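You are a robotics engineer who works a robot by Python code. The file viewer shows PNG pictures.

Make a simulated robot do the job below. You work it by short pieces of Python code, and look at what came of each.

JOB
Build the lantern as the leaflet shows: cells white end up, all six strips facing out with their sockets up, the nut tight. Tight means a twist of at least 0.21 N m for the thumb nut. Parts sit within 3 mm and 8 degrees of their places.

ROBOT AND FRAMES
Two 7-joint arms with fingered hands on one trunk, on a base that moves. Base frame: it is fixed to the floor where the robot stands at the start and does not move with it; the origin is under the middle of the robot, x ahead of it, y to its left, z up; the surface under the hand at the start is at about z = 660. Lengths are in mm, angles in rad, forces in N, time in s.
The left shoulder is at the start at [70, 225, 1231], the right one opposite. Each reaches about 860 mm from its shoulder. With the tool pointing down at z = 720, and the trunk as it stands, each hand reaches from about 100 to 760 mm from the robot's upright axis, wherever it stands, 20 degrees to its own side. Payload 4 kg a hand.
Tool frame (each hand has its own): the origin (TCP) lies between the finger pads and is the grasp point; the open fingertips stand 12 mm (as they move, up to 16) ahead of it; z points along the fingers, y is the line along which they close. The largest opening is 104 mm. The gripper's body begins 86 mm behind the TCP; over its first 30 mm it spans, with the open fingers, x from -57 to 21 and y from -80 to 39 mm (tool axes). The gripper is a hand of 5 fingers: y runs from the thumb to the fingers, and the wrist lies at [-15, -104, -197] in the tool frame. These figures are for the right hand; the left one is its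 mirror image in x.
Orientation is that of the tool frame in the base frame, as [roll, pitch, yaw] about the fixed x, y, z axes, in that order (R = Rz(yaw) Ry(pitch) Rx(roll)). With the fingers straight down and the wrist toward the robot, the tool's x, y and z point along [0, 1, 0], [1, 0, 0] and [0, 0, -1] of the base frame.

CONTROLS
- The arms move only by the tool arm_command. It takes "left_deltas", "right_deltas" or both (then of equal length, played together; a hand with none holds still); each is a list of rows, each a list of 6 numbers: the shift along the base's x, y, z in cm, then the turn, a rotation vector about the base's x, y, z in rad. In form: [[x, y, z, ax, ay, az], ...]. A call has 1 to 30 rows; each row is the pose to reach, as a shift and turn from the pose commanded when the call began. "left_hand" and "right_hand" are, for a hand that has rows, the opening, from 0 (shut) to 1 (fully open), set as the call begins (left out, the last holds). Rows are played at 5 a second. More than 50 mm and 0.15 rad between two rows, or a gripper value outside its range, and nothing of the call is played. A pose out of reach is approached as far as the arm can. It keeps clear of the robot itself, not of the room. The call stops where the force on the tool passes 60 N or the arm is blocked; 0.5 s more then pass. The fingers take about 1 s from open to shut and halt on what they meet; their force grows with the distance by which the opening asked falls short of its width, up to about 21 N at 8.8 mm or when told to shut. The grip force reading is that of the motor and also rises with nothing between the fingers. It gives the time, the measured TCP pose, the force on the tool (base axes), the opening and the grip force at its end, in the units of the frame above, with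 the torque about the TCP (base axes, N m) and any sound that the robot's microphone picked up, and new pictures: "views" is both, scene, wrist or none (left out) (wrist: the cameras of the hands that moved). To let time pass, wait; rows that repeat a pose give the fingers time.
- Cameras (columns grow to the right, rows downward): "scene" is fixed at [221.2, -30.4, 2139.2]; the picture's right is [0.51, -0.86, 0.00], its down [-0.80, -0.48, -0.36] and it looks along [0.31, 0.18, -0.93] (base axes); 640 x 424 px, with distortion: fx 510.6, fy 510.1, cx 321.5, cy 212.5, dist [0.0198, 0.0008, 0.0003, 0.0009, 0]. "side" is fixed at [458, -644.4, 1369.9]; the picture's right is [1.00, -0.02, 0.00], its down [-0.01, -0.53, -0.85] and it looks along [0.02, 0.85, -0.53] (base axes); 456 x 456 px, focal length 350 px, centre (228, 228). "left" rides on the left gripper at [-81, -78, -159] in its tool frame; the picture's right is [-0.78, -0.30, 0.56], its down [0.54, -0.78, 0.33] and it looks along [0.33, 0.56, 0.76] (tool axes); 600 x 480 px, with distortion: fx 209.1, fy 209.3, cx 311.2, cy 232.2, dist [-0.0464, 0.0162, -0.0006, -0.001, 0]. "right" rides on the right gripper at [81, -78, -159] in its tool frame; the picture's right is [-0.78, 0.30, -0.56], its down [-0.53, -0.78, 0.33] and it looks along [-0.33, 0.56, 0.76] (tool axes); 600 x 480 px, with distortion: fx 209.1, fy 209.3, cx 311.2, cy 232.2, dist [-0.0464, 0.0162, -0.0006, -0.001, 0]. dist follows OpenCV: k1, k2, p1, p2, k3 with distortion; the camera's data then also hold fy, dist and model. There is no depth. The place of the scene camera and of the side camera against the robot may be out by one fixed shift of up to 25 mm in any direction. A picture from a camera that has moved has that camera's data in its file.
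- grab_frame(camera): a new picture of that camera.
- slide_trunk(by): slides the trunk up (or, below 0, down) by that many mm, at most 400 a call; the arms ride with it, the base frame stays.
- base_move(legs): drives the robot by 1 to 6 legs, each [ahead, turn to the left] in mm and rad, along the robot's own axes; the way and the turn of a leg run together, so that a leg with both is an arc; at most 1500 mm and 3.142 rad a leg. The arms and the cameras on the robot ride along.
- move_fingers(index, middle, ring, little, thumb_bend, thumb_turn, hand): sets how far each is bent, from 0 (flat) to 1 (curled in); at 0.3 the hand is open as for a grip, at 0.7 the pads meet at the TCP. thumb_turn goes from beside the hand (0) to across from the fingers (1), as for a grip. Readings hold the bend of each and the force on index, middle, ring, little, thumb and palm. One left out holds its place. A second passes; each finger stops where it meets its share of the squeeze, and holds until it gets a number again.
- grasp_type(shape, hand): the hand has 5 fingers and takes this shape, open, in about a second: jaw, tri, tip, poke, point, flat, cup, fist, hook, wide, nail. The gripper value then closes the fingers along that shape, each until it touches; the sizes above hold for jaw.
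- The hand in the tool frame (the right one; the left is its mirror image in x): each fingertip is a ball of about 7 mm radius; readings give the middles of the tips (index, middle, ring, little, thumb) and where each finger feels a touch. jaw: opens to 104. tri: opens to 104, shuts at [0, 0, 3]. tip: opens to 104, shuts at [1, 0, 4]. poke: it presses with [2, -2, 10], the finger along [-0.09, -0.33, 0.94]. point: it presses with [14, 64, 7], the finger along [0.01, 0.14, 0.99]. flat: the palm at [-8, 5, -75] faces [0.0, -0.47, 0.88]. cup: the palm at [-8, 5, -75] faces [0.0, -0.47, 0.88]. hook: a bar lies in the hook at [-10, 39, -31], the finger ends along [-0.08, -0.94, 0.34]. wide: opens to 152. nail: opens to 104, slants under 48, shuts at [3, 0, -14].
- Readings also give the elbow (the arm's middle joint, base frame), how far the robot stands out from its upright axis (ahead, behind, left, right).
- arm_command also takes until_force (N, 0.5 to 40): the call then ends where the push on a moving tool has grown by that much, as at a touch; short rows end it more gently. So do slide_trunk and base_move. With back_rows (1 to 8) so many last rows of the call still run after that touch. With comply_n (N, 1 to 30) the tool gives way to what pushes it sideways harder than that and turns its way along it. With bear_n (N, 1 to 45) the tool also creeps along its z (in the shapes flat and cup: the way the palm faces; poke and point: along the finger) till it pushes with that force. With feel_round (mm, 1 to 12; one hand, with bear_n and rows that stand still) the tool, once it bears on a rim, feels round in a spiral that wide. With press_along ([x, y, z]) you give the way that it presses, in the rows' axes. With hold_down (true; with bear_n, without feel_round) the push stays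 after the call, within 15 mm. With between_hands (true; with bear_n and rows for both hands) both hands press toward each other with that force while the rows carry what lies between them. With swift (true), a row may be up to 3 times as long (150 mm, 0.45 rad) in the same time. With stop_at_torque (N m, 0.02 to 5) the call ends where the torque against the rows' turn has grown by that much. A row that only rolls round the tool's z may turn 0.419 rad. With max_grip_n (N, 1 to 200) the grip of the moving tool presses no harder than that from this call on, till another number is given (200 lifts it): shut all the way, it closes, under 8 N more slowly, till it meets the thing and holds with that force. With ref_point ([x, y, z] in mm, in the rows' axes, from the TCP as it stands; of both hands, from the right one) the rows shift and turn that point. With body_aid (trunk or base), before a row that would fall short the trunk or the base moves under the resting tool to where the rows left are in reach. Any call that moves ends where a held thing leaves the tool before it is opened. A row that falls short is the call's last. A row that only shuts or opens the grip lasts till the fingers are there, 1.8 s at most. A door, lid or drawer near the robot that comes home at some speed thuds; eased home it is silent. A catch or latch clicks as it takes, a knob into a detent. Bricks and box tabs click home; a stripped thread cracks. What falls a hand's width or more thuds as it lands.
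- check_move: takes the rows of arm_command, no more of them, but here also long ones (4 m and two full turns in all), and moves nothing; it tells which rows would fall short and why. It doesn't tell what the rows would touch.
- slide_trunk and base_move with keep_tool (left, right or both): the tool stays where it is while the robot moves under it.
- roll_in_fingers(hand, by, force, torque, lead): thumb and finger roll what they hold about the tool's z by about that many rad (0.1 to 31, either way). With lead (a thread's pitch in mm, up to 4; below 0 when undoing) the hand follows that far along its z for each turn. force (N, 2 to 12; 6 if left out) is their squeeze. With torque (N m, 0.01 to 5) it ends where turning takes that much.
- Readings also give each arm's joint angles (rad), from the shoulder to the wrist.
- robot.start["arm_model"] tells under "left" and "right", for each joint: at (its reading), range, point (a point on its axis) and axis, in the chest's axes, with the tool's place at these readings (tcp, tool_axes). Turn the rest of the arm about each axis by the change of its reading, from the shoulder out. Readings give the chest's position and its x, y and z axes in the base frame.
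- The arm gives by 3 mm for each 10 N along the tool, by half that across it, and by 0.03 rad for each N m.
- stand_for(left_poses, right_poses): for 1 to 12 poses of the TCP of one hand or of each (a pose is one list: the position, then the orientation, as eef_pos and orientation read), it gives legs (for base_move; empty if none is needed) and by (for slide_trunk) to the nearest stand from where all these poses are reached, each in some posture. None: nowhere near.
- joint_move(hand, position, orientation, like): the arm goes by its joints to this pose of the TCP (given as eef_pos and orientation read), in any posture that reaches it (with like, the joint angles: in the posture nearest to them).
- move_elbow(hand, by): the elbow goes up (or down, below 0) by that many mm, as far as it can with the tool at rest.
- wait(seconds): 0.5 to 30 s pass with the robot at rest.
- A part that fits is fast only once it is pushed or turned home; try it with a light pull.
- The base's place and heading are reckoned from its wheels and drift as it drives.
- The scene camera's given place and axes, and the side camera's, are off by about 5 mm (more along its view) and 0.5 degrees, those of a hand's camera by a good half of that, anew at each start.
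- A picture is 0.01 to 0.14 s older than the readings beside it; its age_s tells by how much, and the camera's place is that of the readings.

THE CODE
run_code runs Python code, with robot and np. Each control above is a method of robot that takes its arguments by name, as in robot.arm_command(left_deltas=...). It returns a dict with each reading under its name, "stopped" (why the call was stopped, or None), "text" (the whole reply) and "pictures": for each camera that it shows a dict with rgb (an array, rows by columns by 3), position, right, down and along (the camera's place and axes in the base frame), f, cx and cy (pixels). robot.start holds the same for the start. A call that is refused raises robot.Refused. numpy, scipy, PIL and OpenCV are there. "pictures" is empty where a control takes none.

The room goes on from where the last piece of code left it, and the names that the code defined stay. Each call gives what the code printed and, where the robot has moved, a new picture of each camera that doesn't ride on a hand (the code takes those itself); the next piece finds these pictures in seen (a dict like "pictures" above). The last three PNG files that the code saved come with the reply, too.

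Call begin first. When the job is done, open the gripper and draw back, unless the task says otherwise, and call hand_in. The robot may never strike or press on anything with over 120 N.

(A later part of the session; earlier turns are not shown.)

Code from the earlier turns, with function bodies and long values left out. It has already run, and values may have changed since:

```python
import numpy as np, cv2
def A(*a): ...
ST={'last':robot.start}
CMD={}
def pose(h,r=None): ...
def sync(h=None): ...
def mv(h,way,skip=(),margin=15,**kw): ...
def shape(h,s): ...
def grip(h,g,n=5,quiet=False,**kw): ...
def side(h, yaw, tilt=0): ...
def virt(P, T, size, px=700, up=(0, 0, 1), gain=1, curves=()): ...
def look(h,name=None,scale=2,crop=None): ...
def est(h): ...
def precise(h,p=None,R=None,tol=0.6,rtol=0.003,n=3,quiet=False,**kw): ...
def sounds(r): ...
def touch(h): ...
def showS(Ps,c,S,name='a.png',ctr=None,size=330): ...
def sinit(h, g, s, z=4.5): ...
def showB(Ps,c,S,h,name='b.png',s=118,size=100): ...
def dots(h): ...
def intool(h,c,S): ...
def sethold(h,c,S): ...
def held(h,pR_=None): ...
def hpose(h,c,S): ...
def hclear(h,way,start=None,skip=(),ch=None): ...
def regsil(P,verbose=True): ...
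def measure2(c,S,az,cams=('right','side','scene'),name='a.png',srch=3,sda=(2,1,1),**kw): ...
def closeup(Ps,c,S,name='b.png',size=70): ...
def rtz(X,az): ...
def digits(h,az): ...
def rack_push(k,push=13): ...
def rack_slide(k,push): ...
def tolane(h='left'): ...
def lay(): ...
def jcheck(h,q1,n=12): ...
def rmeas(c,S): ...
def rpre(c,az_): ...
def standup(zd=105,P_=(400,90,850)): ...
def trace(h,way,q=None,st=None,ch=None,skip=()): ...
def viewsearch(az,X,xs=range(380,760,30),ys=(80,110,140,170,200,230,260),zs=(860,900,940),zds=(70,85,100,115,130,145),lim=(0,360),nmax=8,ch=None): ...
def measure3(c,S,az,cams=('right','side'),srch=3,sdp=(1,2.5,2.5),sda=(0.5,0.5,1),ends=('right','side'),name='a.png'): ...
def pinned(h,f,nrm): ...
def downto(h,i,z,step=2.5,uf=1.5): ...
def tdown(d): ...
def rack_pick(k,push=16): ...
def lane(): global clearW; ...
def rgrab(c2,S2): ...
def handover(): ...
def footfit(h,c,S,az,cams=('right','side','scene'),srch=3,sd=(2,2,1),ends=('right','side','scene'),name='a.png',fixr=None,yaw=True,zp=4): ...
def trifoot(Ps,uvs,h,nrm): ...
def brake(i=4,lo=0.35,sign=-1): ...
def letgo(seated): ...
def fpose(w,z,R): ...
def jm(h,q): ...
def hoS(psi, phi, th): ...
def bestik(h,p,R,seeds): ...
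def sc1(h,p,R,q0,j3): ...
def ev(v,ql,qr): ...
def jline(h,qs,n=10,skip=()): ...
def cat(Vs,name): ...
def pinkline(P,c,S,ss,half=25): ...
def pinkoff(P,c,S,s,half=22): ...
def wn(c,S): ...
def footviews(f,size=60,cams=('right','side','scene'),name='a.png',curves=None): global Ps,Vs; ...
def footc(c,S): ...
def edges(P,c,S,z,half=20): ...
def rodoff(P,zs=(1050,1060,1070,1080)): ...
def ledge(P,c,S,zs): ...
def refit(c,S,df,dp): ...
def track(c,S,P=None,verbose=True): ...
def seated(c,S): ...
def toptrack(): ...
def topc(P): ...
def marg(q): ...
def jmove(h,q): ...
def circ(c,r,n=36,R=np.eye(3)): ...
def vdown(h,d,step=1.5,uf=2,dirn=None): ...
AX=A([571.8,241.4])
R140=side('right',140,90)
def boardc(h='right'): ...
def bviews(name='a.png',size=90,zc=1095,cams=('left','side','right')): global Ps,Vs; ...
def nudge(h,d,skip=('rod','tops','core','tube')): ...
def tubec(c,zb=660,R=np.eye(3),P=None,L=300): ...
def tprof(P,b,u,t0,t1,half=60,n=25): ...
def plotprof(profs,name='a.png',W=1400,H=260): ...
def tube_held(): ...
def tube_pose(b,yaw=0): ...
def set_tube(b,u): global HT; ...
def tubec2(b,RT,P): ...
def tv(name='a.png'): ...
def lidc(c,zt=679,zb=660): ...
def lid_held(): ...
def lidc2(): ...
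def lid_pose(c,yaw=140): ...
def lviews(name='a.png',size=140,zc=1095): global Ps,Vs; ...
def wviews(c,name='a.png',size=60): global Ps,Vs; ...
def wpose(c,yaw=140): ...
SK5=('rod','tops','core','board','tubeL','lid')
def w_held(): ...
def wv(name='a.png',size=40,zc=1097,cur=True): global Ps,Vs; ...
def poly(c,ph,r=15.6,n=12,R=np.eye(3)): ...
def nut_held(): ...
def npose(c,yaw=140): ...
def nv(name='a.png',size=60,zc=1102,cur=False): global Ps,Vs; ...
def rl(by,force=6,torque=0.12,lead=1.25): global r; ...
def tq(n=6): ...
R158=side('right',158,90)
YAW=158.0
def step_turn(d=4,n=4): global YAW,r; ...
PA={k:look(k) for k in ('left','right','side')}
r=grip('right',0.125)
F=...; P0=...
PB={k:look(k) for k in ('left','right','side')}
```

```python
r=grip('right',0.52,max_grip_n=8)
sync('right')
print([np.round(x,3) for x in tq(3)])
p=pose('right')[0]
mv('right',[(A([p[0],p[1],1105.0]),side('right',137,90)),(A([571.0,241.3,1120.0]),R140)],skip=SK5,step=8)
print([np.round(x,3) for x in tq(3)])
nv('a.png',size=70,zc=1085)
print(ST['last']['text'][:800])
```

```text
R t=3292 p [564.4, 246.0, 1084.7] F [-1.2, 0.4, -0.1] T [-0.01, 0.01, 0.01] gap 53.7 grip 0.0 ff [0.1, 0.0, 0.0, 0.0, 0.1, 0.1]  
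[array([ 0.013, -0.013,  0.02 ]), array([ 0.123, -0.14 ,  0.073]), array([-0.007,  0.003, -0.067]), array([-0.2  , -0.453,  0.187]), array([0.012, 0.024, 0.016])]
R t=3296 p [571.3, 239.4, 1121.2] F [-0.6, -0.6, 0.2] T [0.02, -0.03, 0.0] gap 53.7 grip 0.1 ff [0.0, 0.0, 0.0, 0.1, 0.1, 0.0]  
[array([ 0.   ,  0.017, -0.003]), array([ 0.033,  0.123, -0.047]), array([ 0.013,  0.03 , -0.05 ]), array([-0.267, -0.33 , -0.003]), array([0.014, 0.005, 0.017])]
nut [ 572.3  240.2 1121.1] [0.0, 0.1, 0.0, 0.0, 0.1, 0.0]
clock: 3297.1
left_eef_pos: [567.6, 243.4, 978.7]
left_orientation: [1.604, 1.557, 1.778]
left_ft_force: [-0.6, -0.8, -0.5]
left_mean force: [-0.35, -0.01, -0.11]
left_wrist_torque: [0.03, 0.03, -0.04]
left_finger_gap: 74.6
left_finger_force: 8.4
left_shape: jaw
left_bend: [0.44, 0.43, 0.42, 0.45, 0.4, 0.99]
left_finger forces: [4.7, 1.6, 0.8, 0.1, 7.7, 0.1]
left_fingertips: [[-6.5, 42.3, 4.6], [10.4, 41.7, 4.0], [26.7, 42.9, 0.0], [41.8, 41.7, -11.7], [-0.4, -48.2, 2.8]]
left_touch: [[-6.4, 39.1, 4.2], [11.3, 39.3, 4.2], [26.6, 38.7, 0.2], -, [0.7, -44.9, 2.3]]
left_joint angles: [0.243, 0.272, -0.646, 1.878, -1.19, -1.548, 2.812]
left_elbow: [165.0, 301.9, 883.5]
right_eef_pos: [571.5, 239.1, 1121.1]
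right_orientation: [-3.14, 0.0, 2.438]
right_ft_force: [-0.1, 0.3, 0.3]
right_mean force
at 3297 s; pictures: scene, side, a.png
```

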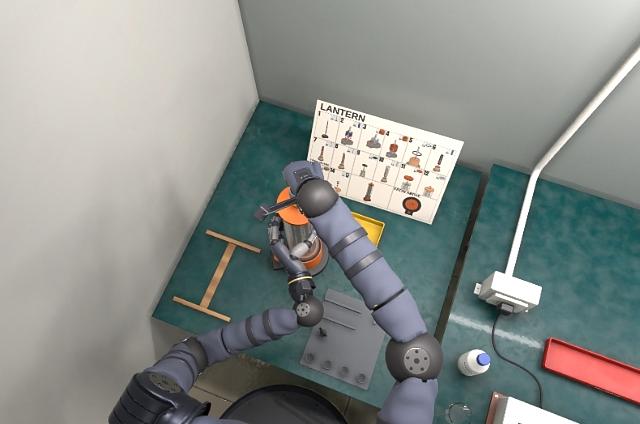

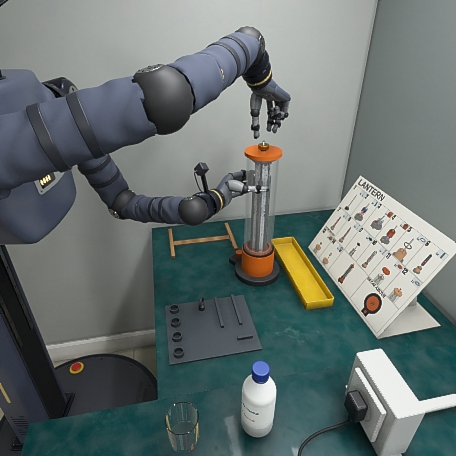

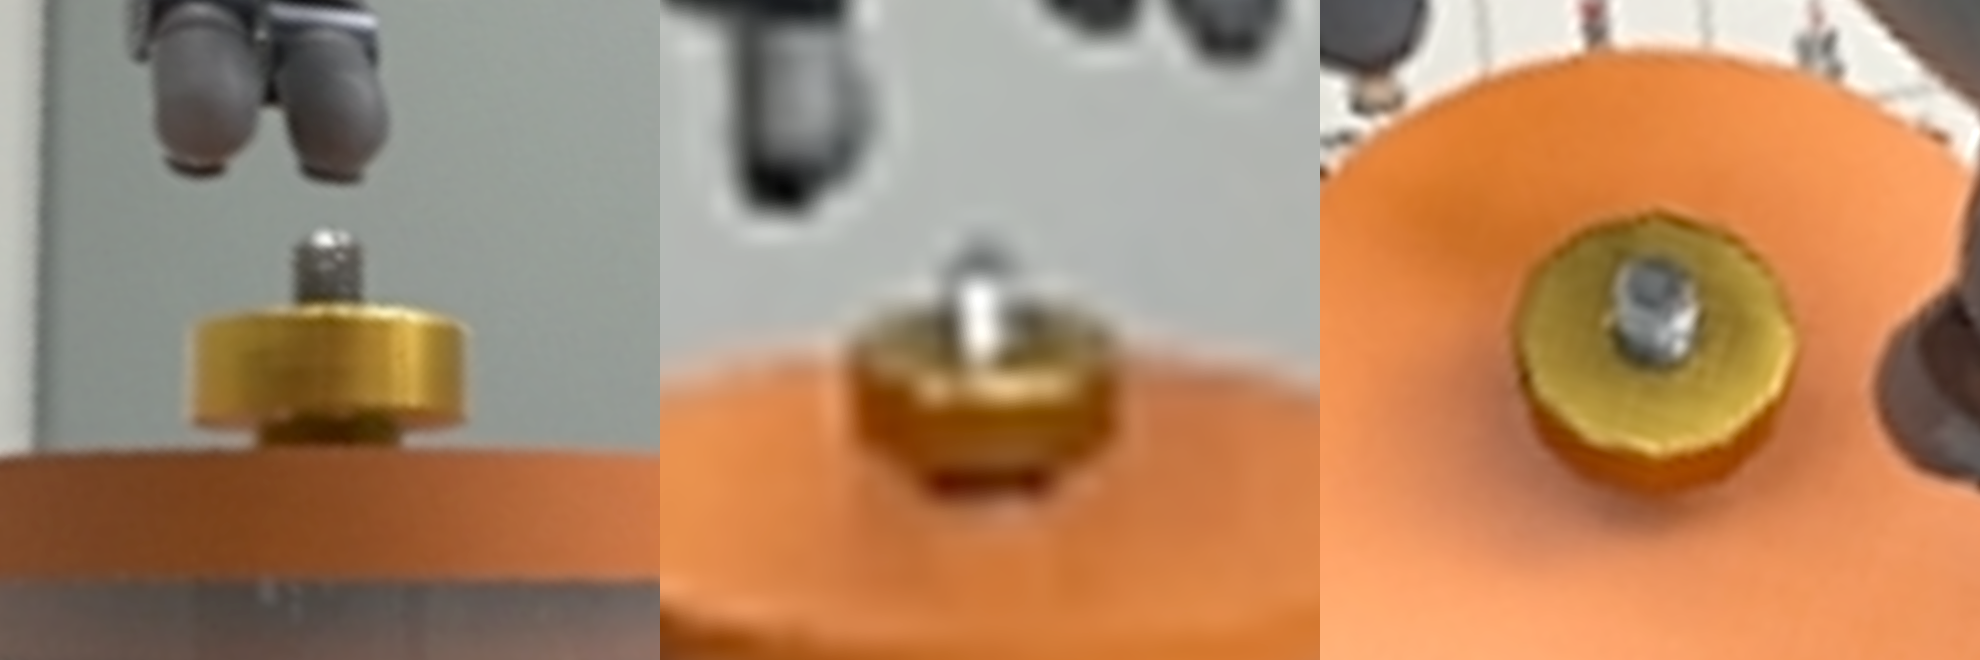

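```python
PN0=look('right')
mv('right',[(A([571.0,241.3,1160.0]),side('right',146,90))],skip=SK5,step=15)
shape('right','tip')
r=grip('right',0.46)
mv('right',[(A([571.0,241.3,1110.0]),R158)],skip=SK5,step=15)
precise('right',[571.0,241.3,1100.0],R158,skip=SK5,tol=0.6)
PN1=look('right')
P0=A([571.0,241.3,1084.5])
r=mv('right',[(P0,R158)],skip=SK5,step=3,until_force=2.0)
precise('right',P0,R158,skip=SK5,tol=0.5)
for v in (0.32,0.26,0.22):
    r=grip('right',v); print(v,r['right_finger_gap'],r['right_fingertips'][:1],r['right_fingertips'][4],r.get('right_touch'))
print([np.round(x,3) for x in tq(3)])
nv('a.png',size=70,zc=1085)
```

```text
R t=3298 p [571.2, 241.2, 1161.2] F [0.3, 0.1, 0.4] T [-0.04, 0.0, 0.0] gap 53.7 grip 0.0 ff [0.1, 0.0, 0.0, 0.0, 0.0, 0.0]  
R t=3301 p [571.3, 241.1, 1160.8] F [0.1, 0.2, -0.1] T [0.02, 0.0, 0.01] gap 47.8 grip 0.1 ff [0.1, 0.0, 0.1, 0.0, 0.1, 0.0]  
R t=3302 p [571.7, 239.8, 1109.9] F [0.2, 0.0, -0.3] T [0.0, 0.01, -0.01] gap 47.8 grip 0.1 ff [0.1, 0.0, 0.0, 0.1, 0.1, 0.0]  
precise right 2 [ 571.   241.3 1100. ] err [ 0.16  0.48 -0.16] [0.12 0.33 0.09]
R t=3307 p [570.0, 241.1, 1085.2] F [0.8, 0.1, 0.4] T [-0.04, -0.01, 0.0] gap 47.8 grip 0.1 ff [0.1, 0.1, 0.0, 0.0, 0.0, 0.0]  
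precise right 2 [ 571.   241.3 1084.5] err [-0.66  1.56 -0.7 ] [ 0.07  0.39 -0.36]
R t=3311 p [569.8, 242.7, 1083.9] F [-0.6, 0.0, -0.3] T [0.03, 0.0, 0.0] gap 35.6 grip 0.0 ff [0.0, 0.1, 0.0, 0.1, 0.0, 0.0]  
0.32 35.6 [[0.6, 25.2, 4.5]] [0.2, -23.3, 2.5] None
R t=3313 p [570.0, 242.8, 1084.0] F [-0.9, -2.3, 1.0] T [0.0, 0.02, 0.0] gap 29.3 grip 0.0 ff [0.0, 0.0, 0.0, 0.0, 0.0, 0.1]  
0.26 29.3 [[0.7, 21.1, 4.1]] [0.4, -20.7, 3.8] None
R t=3315 p [569.8, 243.2, 1084.0] F [-0.9, -0.5, -0.5] T [0.02, 0.02, 0.0] gap 26.6 grip 7.3 ff [0.0, 0.0, 0.0, 0.1, 0.1, 0.0]  
0.22 26.6 [[0.9, 20.9, 4.5]] [0.6, -20.7, 3.3] None
[array([ 0.007,  0.01 , -0.007]), array([-2.283,  0.097,  0.203]), array([ 0.007,  0.01 , -0.05 ]), array([ 0.807, -0.653,  0.133]), array([0.025, 0.008, 0.019])]
nut [ 570.1  243.9 1084.5] [0.0, 0.0, 0.0, 0.0, 0.1, 0.1]
at 3317 s; pictures: scene, side, a.png
```

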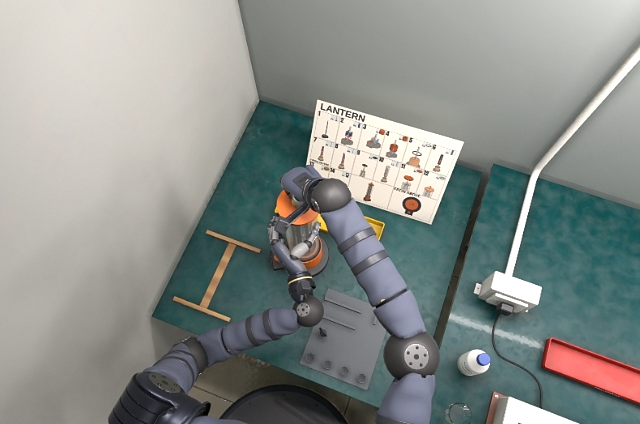

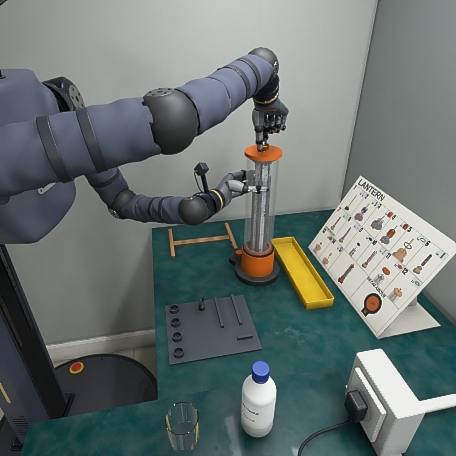

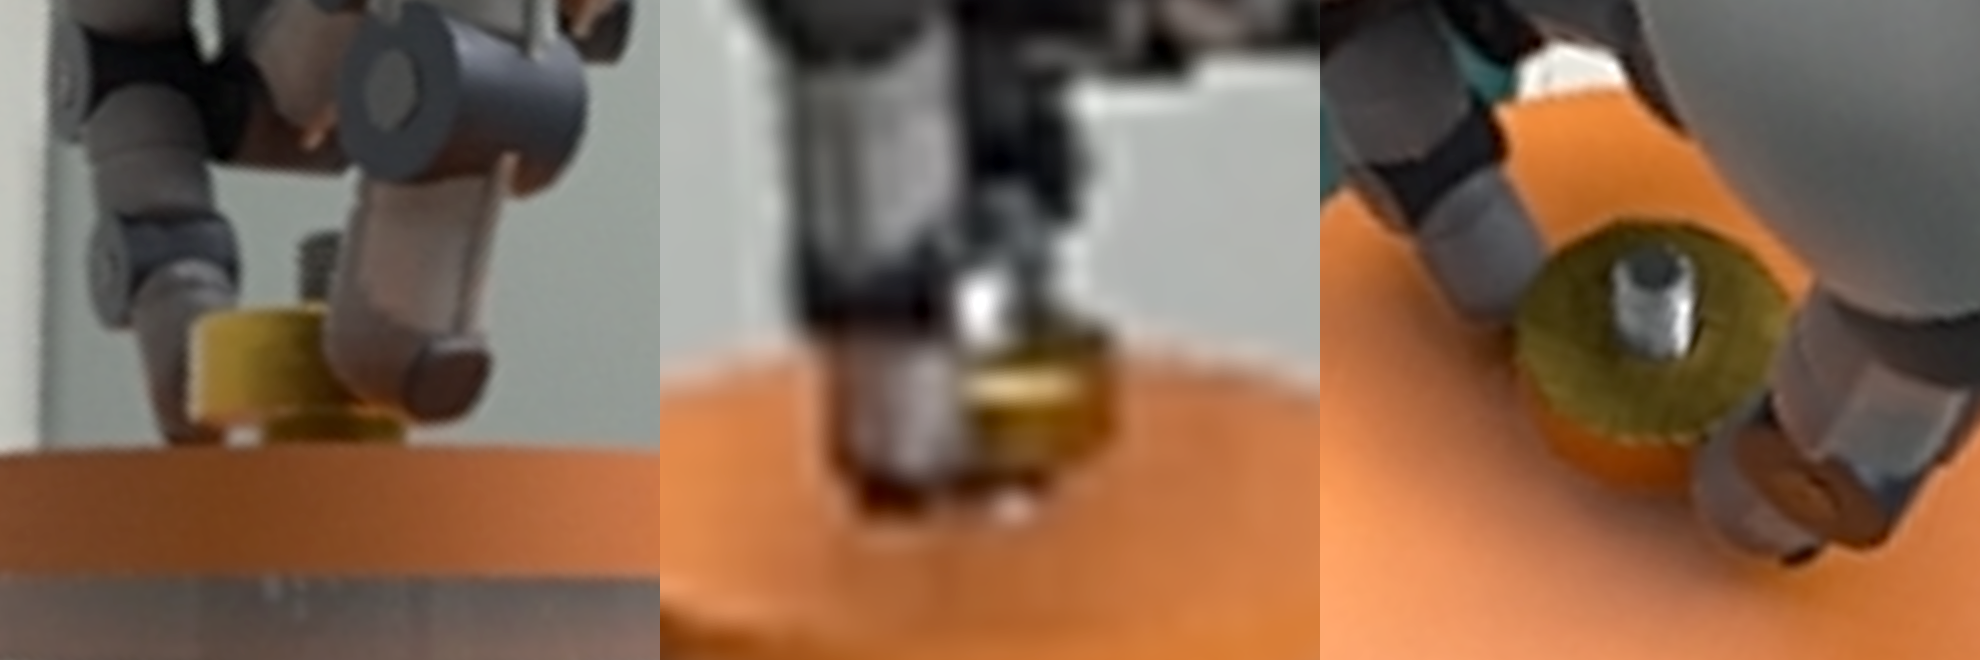

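```python
r=grip('right',0.42); sync('right')
mv('right',[(A([571.0,241.3,1098.0]),R158)],skip=SK5,step=6)
precise('right',[571.3,241.3,1097.5],R158,skip=SK5,tol=0.6)
for v in (0.12,0.03):
    r=grip('right',v,max_grip_n=4); print(v,r['right_finger_gap'],r['right_fingertips'][:1],r['right_fingertips'][4],r.get('right_touch'))
print([np.round(x,3) for x in tq(2)],touch('right')[0])
nv('a.png',size=70,zc=1085)
```

```text
R t=3319 p [570.3, 243.2, 1084.0] F [0.1, 0.3, 0.1] T [-0.02, -0.02, 0.0] gap 42.6 grip 0.2 ff [0.0, 0.1, 0.0, 0.0, 0.1, 0.0]  
R t=3320 p [570.5, 239.6, 1098.3] F [-0.2, 0.2, 0.6] T [0.01, -0.01, 0.03] gap 42.6 grip 0.0 ff [0.0, 0.0, 0.0, 0.0, 0.0, 0.0]  
precise right 2 [ 571.3  241.3 1097.5] err [ 0.63 -0.44 -0.06] [0.02 0.29 0.09]
R t=3328 p [571.3, 240.8, 1097.9] F [-1.1, 0.2, -0.7] T [0.01, -0.01, -0.02] gap 17.9 grip 3.9 ff [0.0, 0.0, 0.0, 0.0, 0.3, 0.0]  
0.12 17.9 [[2.4, 13.6, 2.7]] [0.4, -9.0, 2.1] [None, None, None, None, [-1.0, -3.6, 4.1]]
R t=3334 p [571.3, 240.8, 1097.9] F [-0.8, -0.9, 0.0] T [0.02, -0.03, -0.01] gap 17.9 grip 4.0 ff [0.1, 0.0, 0.0, 0.1, 0.4, 0.1]  
0.03 17.9 [[2.4, 13.6, 2.7]] [0.4, -9.0, 2.1] [None, None, None, None, [-1.0, -2.6, 4.0]]
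[array([-0.005, -0.02 ,  0.   ]), array([ 0.   , -0.305,  0.   ]), array([ 0.025,  0.   , -0.09 ]), array([ 0.26 , -1.38 ,  0.035]), array([0.015, 0.   , 0.01 ])] [0.1, 0.0, 0.0, 0.1, 0.4, 0.0]
nut [ 571.8  241.4 1097.4] [0.1, 0.0, 0.0, 0.1, 0.4, 0.0]
at 3339 s; pictures: scene, side, a.png
```

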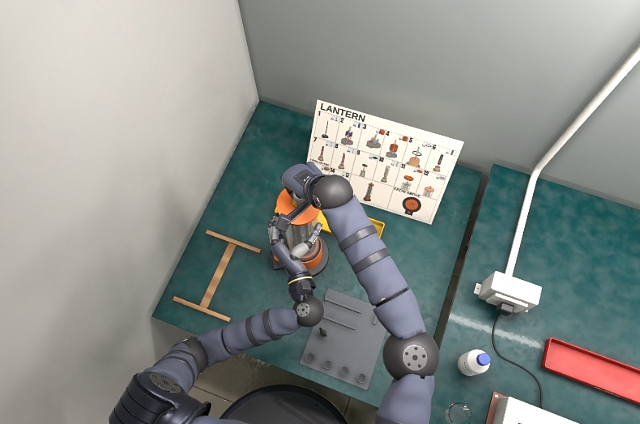

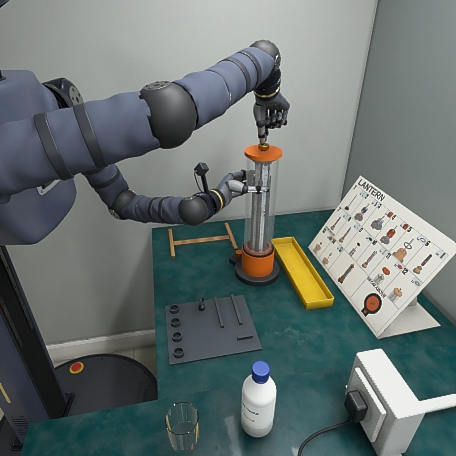

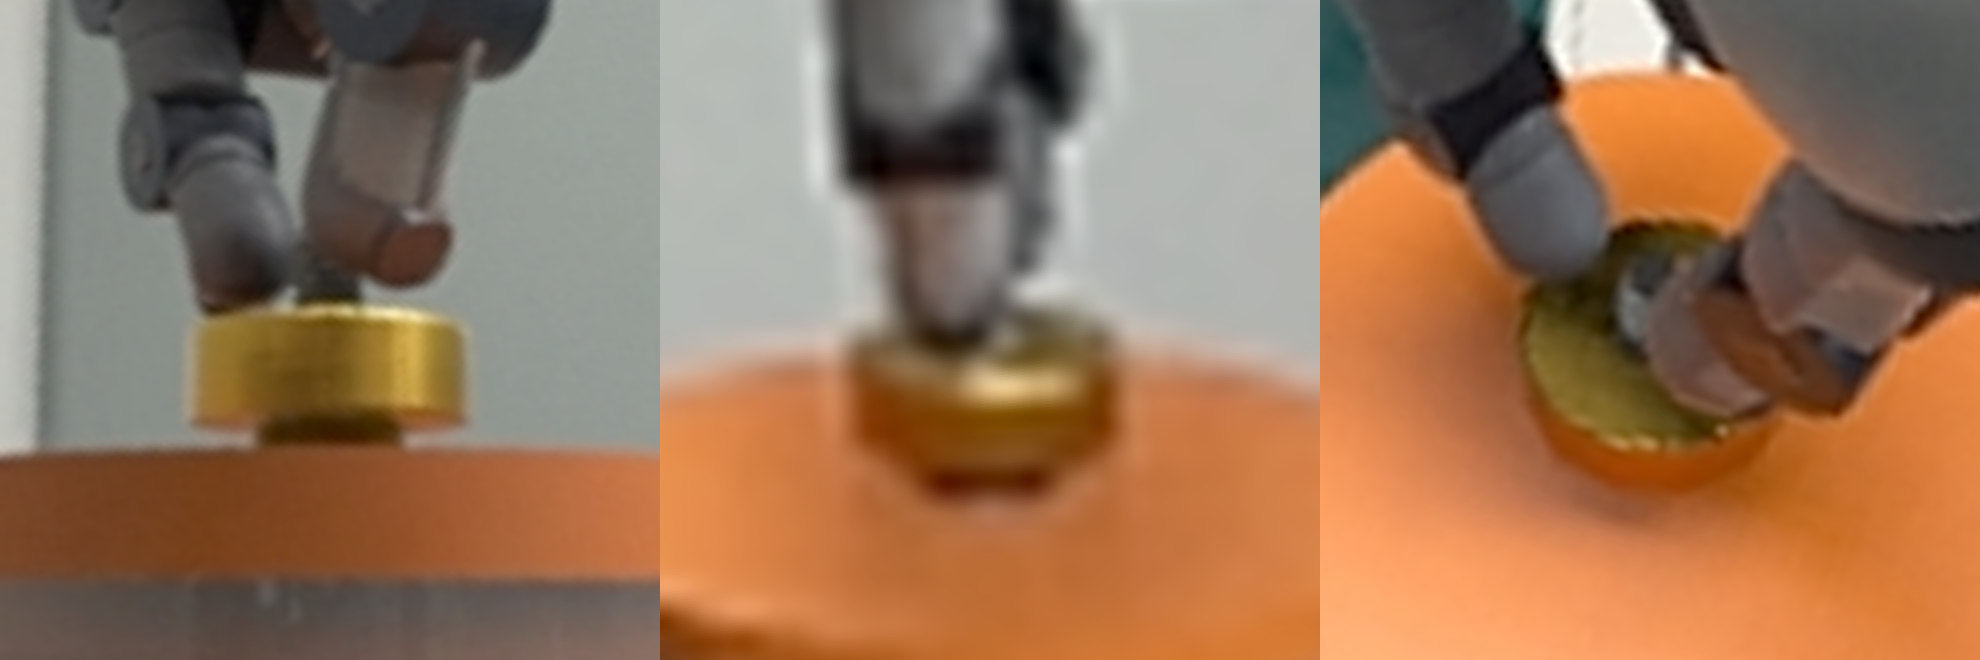

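```python
r=grip('right',0.42,max_grip_n=25); sync('right')
mv('right',[(A([571.0,241.3,1122.0]),R158)],skip=SK5,step=10)
shape('right','tri'); r=grip('right',0.46)
precise('right',[571.5,241.3,1100.0],R158,skip=SK5,tol=0.6)
PN2=look('right')
P0=A([571.5,241.3,1084.8])
r=mv('right',[(P0,R158)],skip=SK5,step=3,until_force=2.0)
precise('right',P0,R158,skip=SK5,tol=0.5)
for v in (0.30,0.24,0.19):
    r=grip('right',v); print(v,r['right_finger_gap'],r['right_fingertips'][:2],r['right_fingertips'][4],r.get('right_touch'))
print([np.round(x,3) for x in tq(3)],est('right')[0].round(1))
nv('a.png',size=70,zc=1085)
```

```text
R t=3343 p [571.4, 241.0, 1097.8] F [-0.3, -0.5, -0.2] T [0.01, 0.0, -0.05] gap 40.2 grip 0.1 ff [0.0, 0.0, 0.0, 0.0, 0.1, 0.1]  
R t=3344 p [570.6, 241.6, 1121.5] F [-0.1, 0.2, 0.6] T [0.01, 0.0, -0.02] gap 41.1 grip 0.1 ff [0.1, 0.1, 0.0, 0.0, 0.0, 0.0]  
R t=3347 p [570.8, 241.5, 1121.5] F [-0.1, -0.1, 1.0] T [-0.01, -0.01, 0.02] gap 48.3 grip 0.1 ff [0.1, 0.0, 0.1, 0.0, 0.0, 0.0]  
precise right 2 [ 571.5  241.3 1100. ] err [-1.43 -0.31 -0.22] [-0.02  0.25  0.14]
R t=3352 p [569.5, 241.3, 1084.5] F [0.1, -1.2, -0.3] T [-0.03, -0.02, 0.0] gap 48.3 grip 0.1 ff [0.0, 0.0, 0.0, 0.1, 0.0, 0.0]  
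precise right 2 [ 571.5  241.3 1084.8] err [ 0.67 -0.33  0.47] [-0.15 -0.09 -0.15]
R t=3356 p [570.7, 242.5, 1085.1] F [0.6, 0.4, -0.6] T [-0.03, -0.02, 0.03] gap 29.6 grip 0.1 ff [0.1, 0.0, 0.0, 0.1, 0.0, 0.1]  
0.3 29.6 [[8.6, 22.0, 3.7], [-9.0, 23.7, 3.8]] [0.0, -23.1, 2.8] None
R t=3358 p [570.4, 242.0, 1085.1] F [-0.9, -0.3, 1.2] T [0.04, -0.02, 0.01] gap 26.2 grip 0.1 ff [0.0, 0.0, 0.0, 0.0, 0.1, 0.0]  
0.24 26.2 [[8.5, 19.4, 4.5], [-8.9, 20.3, 3.6]] [0.1, -20.4, 3.4] None
R t=3360 p [570.3, 242.3, 1085.1] F [-1.6, -0.6, 1.3] T [0.01, -0.02, -0.03] gap 21.4 grip 5.9 ff [0.0, 0.1, 0.0, 0.1, 0.0, 0.0]  
0.19 21.4 [[8.7, 17.6, 4.1], [-8.5, 19.8, 4.6]] [0.5, -19.5, 3.1] None
[array([-0.01 , -0.003,  0.003]), array([-1.833, -0.147,  0.317]), array([-0.013, -0.007, -0.077]), array([ 0.637,  1.067, -0.027]), array([0.016, 0.012, 0.017])] [ 570.7  242.1 1085.1]
nut [ 570.7  242.9 1085. ] [0.0, 0.0, 0.0, 0.1, 0.0, 0.1]
at 3361 s; pictures: scene, side, a.png
```

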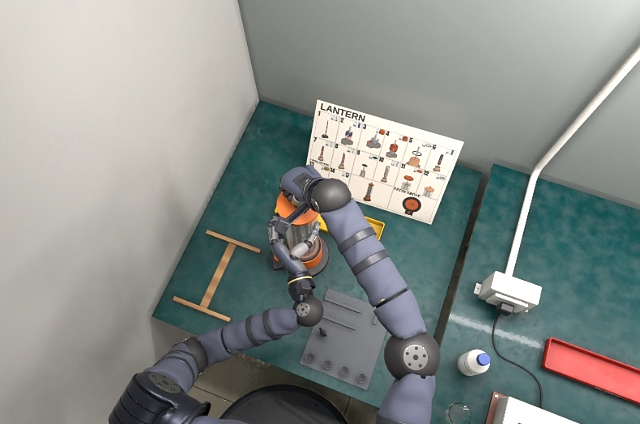

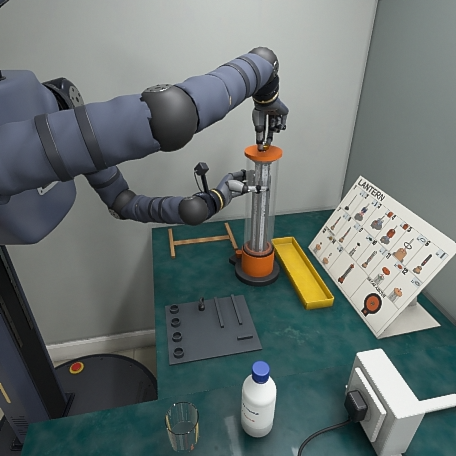

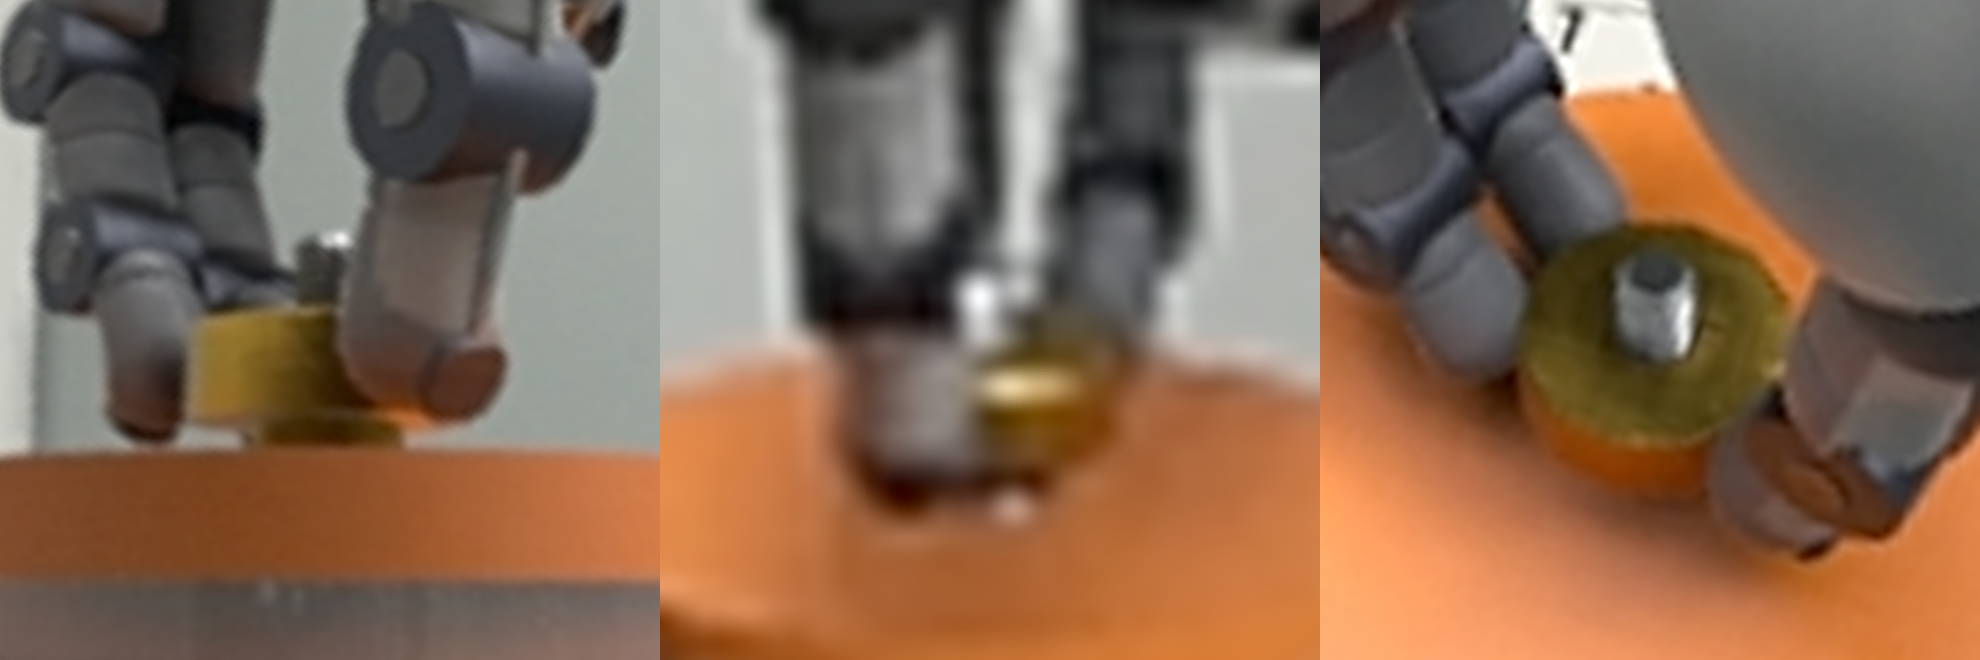

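```python
def c3(n=1):
    L=ST['last']; T=A(L['right_fingertips'])[[0,1,4]][:,:2]
    M=2*(T[1:]-T[0]); b=(T[1:]**2).sum(1)-(T[0]**2).sum()
    c=np.linalg.solve(M,b); return c,np.linalg.norm(T[0]-c)
r=grip('right',0.30); sync('right')
P0=A([572.9,241.0,1084.6])
precise('right',P0,R158,skip=SK5,tol=0.5)
for v in (0.22,0.17):
    r=grip('right',v); print(v,r['right_finger_gap'],r['right_fingertips'][:2],r['right_fingertips'][4],c3())
print([np.round(x,3) for x in tq(3)],est('right')[0].round(1),c3())
```

```text
R t=3363 p [570.3, 242.8, 1085.0] F [0.1, 0.3, -0.1] T [-0.01, -0.01, 0.0] gap 32.3 grip 0.1 ff [0.0, 0.0, 0.0, 0.1, 0.0, 0.0]  
precise right 2 [ 572.9  241.  1084.6] err [0.29 0.02 0.4 ] [-0.28 -0.11 -0.09]
R t=3367 p [573.0, 240.7, 1085.1] F [-0.7, -0.2, 3.0] T [0.0, 0.02, -0.01] gap 25.1 grip 0.5 ff [0.0, 0.1, 0.1, 0.1, 0.1, 0.0]  
0.22 25.1 [[9.0, 19.6, 3.7], [-8.4, 19.8, 3.5]] [1.1, -19.7, 3.3] (array([0.084, 0.948]), np.float64(20.673120180943044))
R t=3369 p [572.0, 241.4, 1083.9] F [-1.1, 1.6, 2.3] T [0.06, 0.0, -0.05] gap 21.4 grip 10.4 ff [0.1, 0.0, 0.0, 0.0, 0.0, 0.0]  
0.17 21.4 [[9.0, 18.7, 4.0], [-7.8, 18.5, 3.7]] [0.1, -21.0, 2.8] (array([ 0.825, -0.315]), np.float64(20.69774341171143))
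[array([0.023, 0.01 , 0.02 ]), array([-2.537,  1.363,  1.813]), array([-0.013, -0.01 , -0.087]), array([ 0.817,  0.55 , -0.107]), array([0.026, 0.   , 0.014])] [ 571.7  241.5 1084.2] (array([-3.877,  0.615]), np.float64(20.997608905378517))
at 3370 s; pictures: scene, side
```

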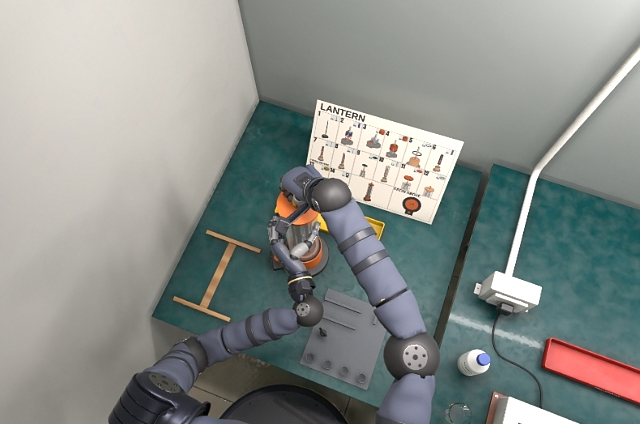

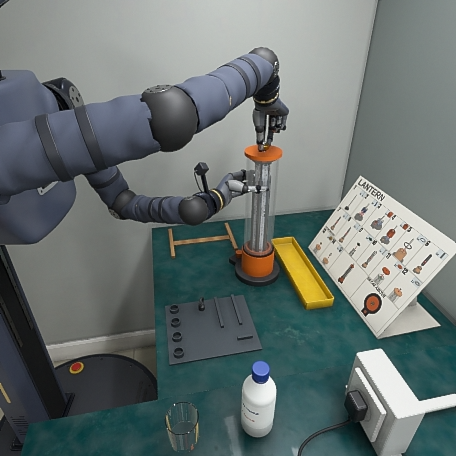

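```python
YAW=158.0
P0=P0+A([1.4,-0.6,0.3])
t,F=step_turn(0.01,n=2); print(c3())
r=grip('right',0.115); print(r['right_finger_gap'],r['right_fingertips'][:2],r['right_fingertips'][4],c3())
t,F=step_turn(0.01,n=2); print(c3())
for i in range(5):
    if abs(t)>0.27 or np.abs(F).max()>6 or abs(ST['last']['right_fingertips'][4][0])>3.5: break
    t,F=step_turn(2.5,n=3); print(c3())
nv('a.png',size=70,zc=1085)
```

```text
yaw 158 meas 158.1 [571.1, 242.3, 1083.7] T [0.005 0.04  0.06 ] F [-4.1  1.5 -0.2] | TL [ 0.   -0.03 -0.04] FL [ 1.2  0.3 -0. ] ff [0.0, 0.1, 0.0, 0.0, 0.0, 0.0] 8.4 tips [[9.6, 17.1, 3.7], [-9.0, 18.6, 4.2]] [1.2, -19.7, 3.1] [] None
(array([-1.124,  0.189]), np.float64(20.024577948203582))
R t=3374 p [571.6, 240.7, 1084.9] F [-4.0, 2.7, 0.2] T [0.06, 0.0, 0.02] gap 15.8 grip 9.1 ff [0.1, 0.0, 0.0, 0.0, 0.0, 0.0]  
15.8 [[10.3, 17.5, 4.8], [-7.7, 19.0, 5.0]] [1.7, -21.3, 3.9] (array([-0.263, -0.512]), np.float64(20.880816295570312))
yaw 158 meas 158.1 [570.8, 241.3, 1085.1] T [ 0.035 -0.005  0.04 ] F [-4.1  2.3  0.1] | TL [ 0.005  0.015 -0.02 ] FL [ 1.1 -0.5 -0.2] ff [0.0, 0.1, 0.0, 0.0, 0.0, 0.0] 10.8 tips [[9.2, 16.0, 4.3], [-8.7, 18.6, 5.4]] [1.8, -20.0, 4.4] [] None
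(array([-2.32 , -0.393]), np.float64(20.03557323202643))
yaw 155 meas 155.8 [570.4, 241.4, 1084.8] T [0.047 0.003 0.027] F [-4.5  3.2  0.7] | TL [ 0.047  0.007 -0.02 ] FL [ 1.5 -0.4  0. ] ff [0.0, 0.1, 0.0, 0.0, 0.1, 0.0] 10.3 tips [[9.2, 16.0, 4.3], [-8.0, 18.6, 4.7]] [0.9, -20.2, 4.2] [] None
(array([-2.085, -0.464]), np.float64(19.960482317923407))
yaw 153 meas 153.4 [570.2, 241.9, 1083.1] T [0.047 0.    0.09 ] F [-4.5  4.7  1.1] | TL [ 0.007 -0.01  -0.03 ] FL [ 1.8 -1.   0.4] ff [0.0, 0.1, 0.0, 0.0, 0.0, 0.0] 10.1 tips [[9.2, 16.0, 4.3], [-7.3, 19.8, 4.7]] [0.9, -20.2, 4.2] [] None
(array([-3.219, -0.204]), np.float64(20.415934762065977))
yaw 150 meas 150.9 [570.1, 242.1, 1083.3] T [ 0.04  -0.007  0.097] F [-4.5  4.7 -0. ] | TL [ 0.01 -0.01 -0.01] FL [ 1.6 -0.9  0.4] ff [0.0, 0.0, 0.0, 0.0, 0.0, 0.0] 9.9 tips [[9.2, 16.0, 4.3], [-7.3, 19.8, 4.7]] [0.6, -20.4, 3.9] [] None
(array([-3.236, -0.278]), np.float64(20.484772632843367))
yaw 148 meas 148.2 [570.1, 242.1, 1083.3] T [0.033 0.013 0.133] F [-4.9  4.2  0.4] | TL [ 0.007 -0.013 -0.05 ] FL [ 1.8 -0.4  0.3] ff [0.1, 0.0, 0.1, 0.1, 0.0, 0.0] 9.4 tips [[9.2, 16.0, 4.3], [-7.3, 19.8, 4.7]] [0.6, -20.4, 3.9] [] None
(array([-3.236, -0.278]), np.float64(20.484772632843367))
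yaw 145 meas 146.0 [569.7, 242.3, 1083.0] T [0.057 0.033 0.153] F [-4.   4.8  0.8] | TL [ 0.037 -0.013 -0.08 ] FL [ 1.8 -0.3  0.9] ff [0.0, 0.1, 0.0, 0.0, 0.0, 0.1] 10.5 tips [[9.2, 16.0, 4.3], [-7.5, 21.3, 5.0]] [-1.7, -20.2, 4.0] [] None
(array([-4.908,  0.507]), np.float64(20.95397811735506))
nut [ 569.8  243.3 1082.8] [0.0, 0.1, 0.0, 0.0, 0.0, 0.1]
at 3387 s; pictures: scene, side, a.png
```

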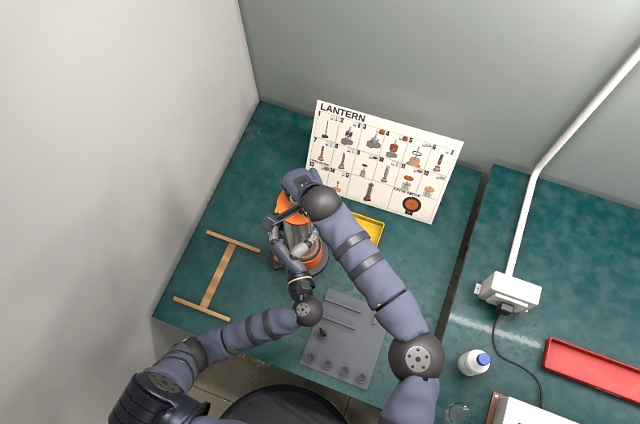

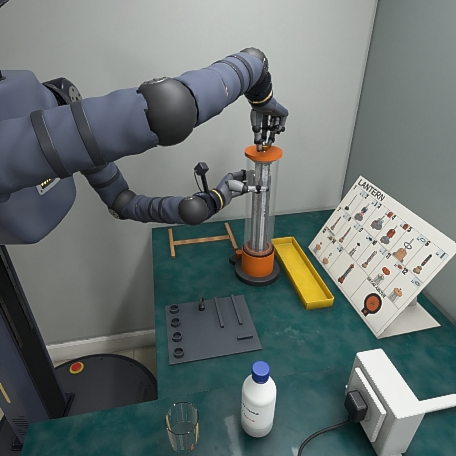

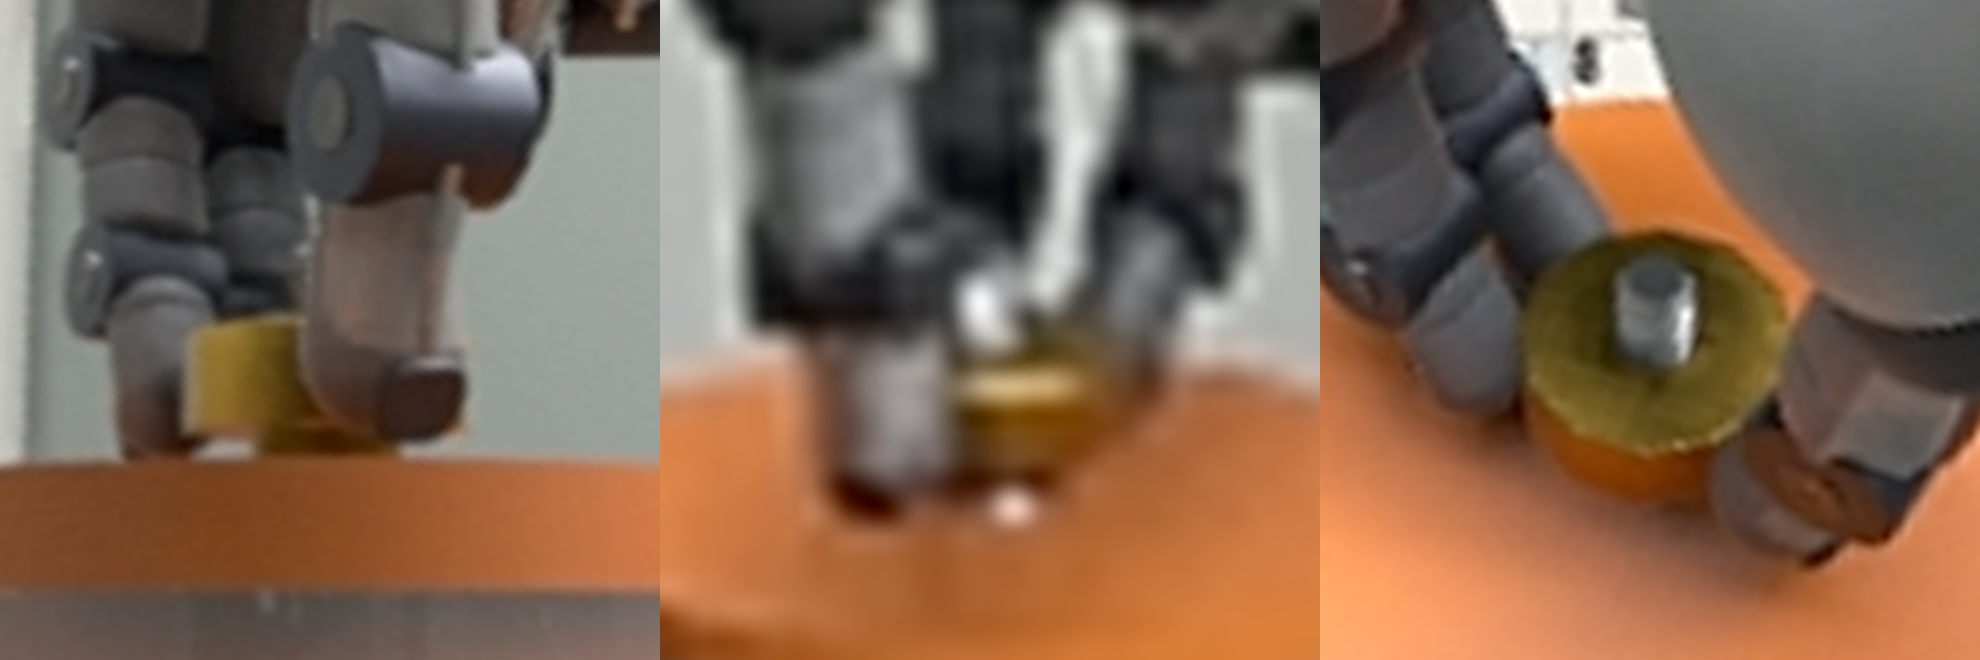

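```python
for i in range(5):
    if abs(t)>0.27 or np.abs(F[:2]).max()>6.5 or abs(F[2])>6 or abs(ST['last']['right_fingertips'][4][0])>5: break
    t,F=step_turn(2.5,n=3); print(c3())
nv('a.png',size=70,zc=1085)
```

```text
yaw 143 meas 143.4 [571.0, 241.9, 1084.0] T [0.053 0.02  0.147] F [-5.2  4.7  0.3] | TL [-0.017  0.003 -0.05 ] FL [ 2.  -0.5  0.1] ff [0.0, 0.0, 0.0, 0.0, 0.0, 0.1] 9.2 tips [[10.3, 16.0, 4.6], [-7.5, 20.4, 5.9]] [-1.7, -19.3, 4.2] [] None
(array([-2.902,  0.798]), np.float64(20.134017993980112))
yaw 140 meas 140.7 [571.1, 241.8, 1084.2] T [0.053 0.01  0.157] F [-4.3  4.9 -0.2] | TL [ 0.    -0.003 -0.07 ] FL [ 1.7 -1.   0.6] ff [0.0, 0.0, 0.0, 0.0, 0.1, 0.1] 9.1 tips [[10.3, 16.0, 4.6], [-9.2, 20.7, 6.3]] [-1.7, -19.3, 4.2] [] None
(array([-3.621,  1.043]), np.float64(20.433393728330884))
yaw 138 meas 138.6 [570.5, 243.1, 1083.2] T [0.043 0.017 0.137] F [-4.1  4.8  1. ] | TL [ 0.    -0.003 -0.057] FL [ 1.6 -0.9  0. ] ff [0.1, 0.1, 0.0, 0.1, 0.1, 0.0] 9.7 tips [[10.1, 16.6, 5.6], [-9.2, 20.7, 6.3]] [-2.4, -20.1, 3.9] [] None
(array([-3.362,  0.706]), np.float64(20.82857752516035))
yaw 135 meas 135.7 [572.3, 241.1, 1083.2] T [0.043 0.03  0.087] F [-3.6  4.5  0.1] | TL [ 0.027 -0.003 -0.043] FL [ 1.3 -0.4 -0.1] ff [0.0, 0.0, 0.0, 0.1, 0.0, 0.0] 9.0 tips [[10.6, 17.1, 5.0], [-8.7, 18.5, 4.5]] [-2.1, -20.5, 4.5] [] None
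(array([-0.352, -0.146]), np.float64(20.429258243839996))
yaw 133 meas 133.0 [573.2, 241.0, 1082.4] T [ 0.027  0.007 -0.013] F [-0.7  2.2 -0.1] | TL [ 0.    -0.01  -0.073] FL [-0.4  0.2  0.3] ff [0.0, 0.1, 0.0, 0.0, 0.0, 0.0] 8.7 tips [[10.3, 18.7, 5.7], [-9.5, 16.8, 4.8]] [-2.1, -20.5, 4.5] [] None
(array([ 2.13 , -0.277]), np.float64(20.660830381372296))
nut [ 574.3  240.8 1083.5] [0.0, 0.1, 0.0, 0.0, 0.0, 0.0]
at 3398 s; pictures: scene, side, a.png
```

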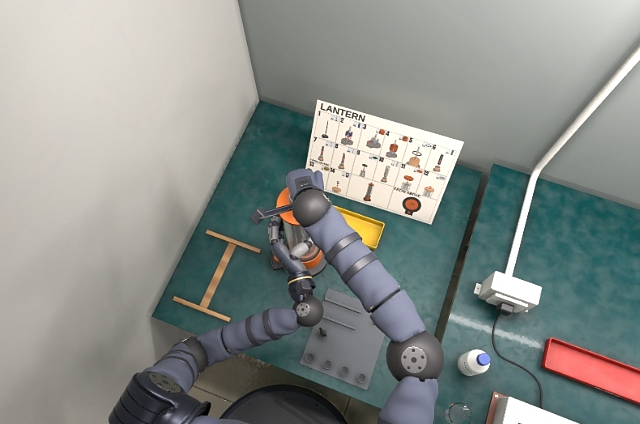

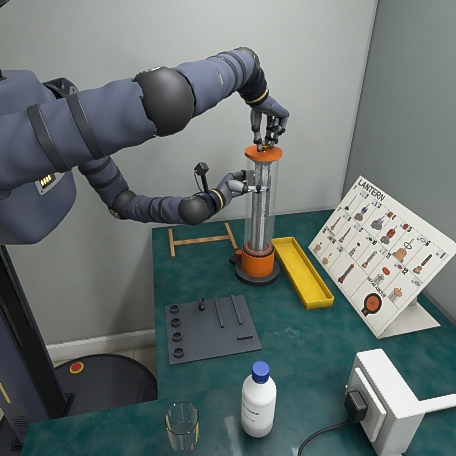

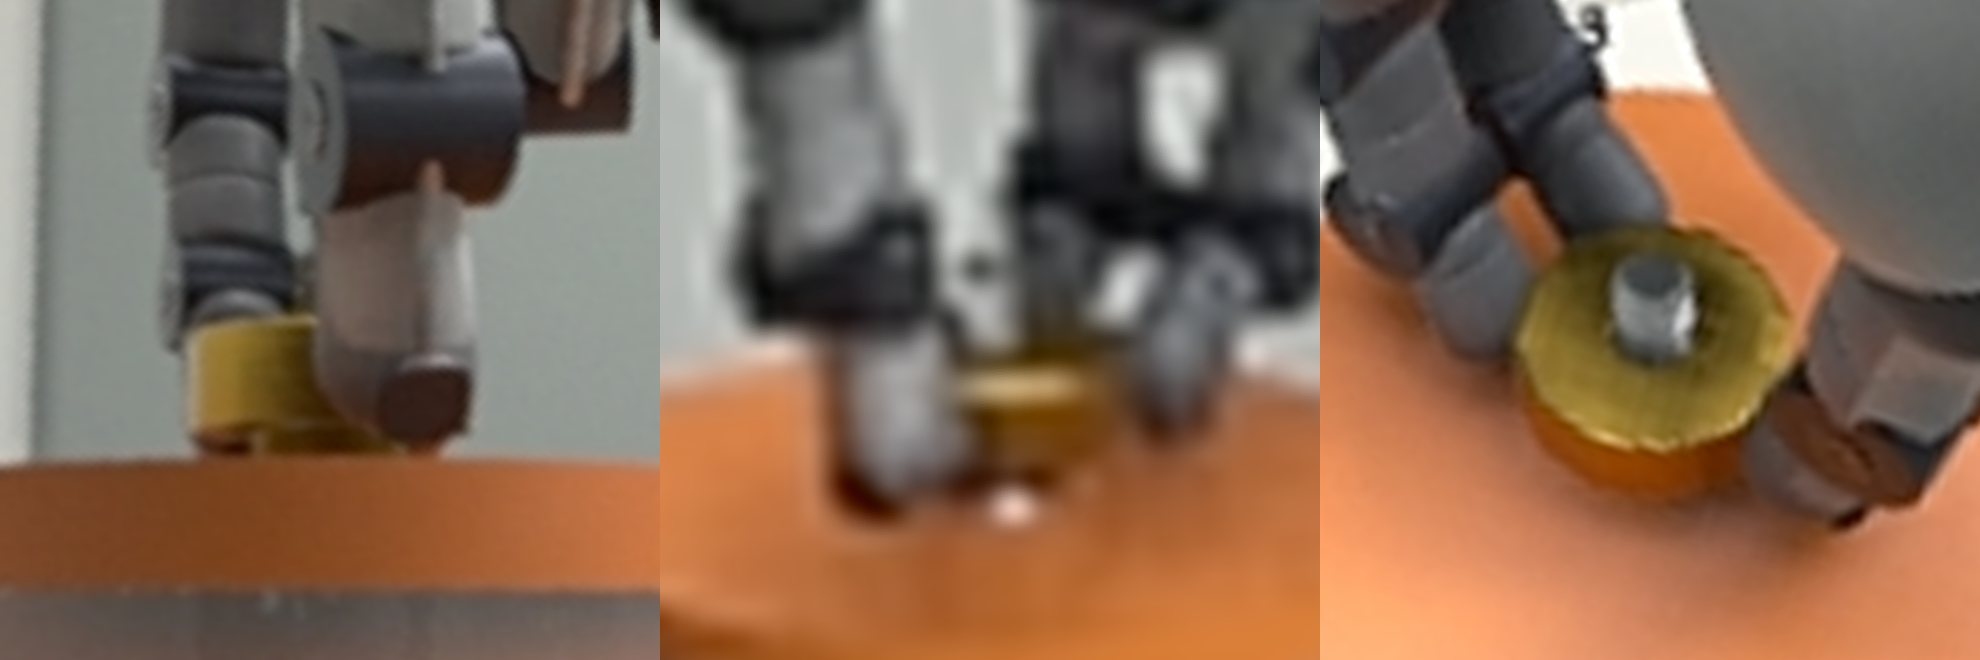

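```python
r=grip('right',0.46,max_grip_n=8); sync('right')
p=pose('right')[0]
mv('right',[(A([p[0],p[1],1102.0]),side('right',133,90)),(A([571.5,241.3,1104.0]),R158)],skip=SK5,step=8)
precise('right',[571.5,241.3,1100.0],R158,skip=SK5,tol=0.6)
PN3=look('right')
print([np.round(x,3) for x in tq(3)])
cat([virt(P,A([*AX,1085]),42,px=660,gain=1.4) for P in (PN1,PN2,PN3)],'a.png')
```

```text
R t=3400 p [572.8, 240.2, 1084.7] F [-0.2, 0.9, 0.5] T [-0.02, -0.03, -0.02] gap 47.0 grip 0.0 ff [0.0, 0.0, 0.0, 0.2, 0.0, 0.0]  
R t=3402 p [571.5, 242.5, 1102.6] F [0.0, -0.1, -0.3] T [0.01, -0.03, -0.03] gap 46.8 grip 0.1 ff [0.1, 0.0, 0.0, 0.1, 0.1, 0.0]  
precise right 2 [ 571.5  241.3 1100. ] err [-0.16 -0.22 -0.71] [ 0.01 -0.03 -0.21]
[array([-0.007,  0.003, -0.01 ]), array([ 0.023, -0.133, -0.15 ]), array([-0.027,  0.003, -0.083]), array([0.283, 0.96 , 0.743]), array([0.009, 0.012, 0.014])]
at 3406 s; pictures: scene, side, a.png
```

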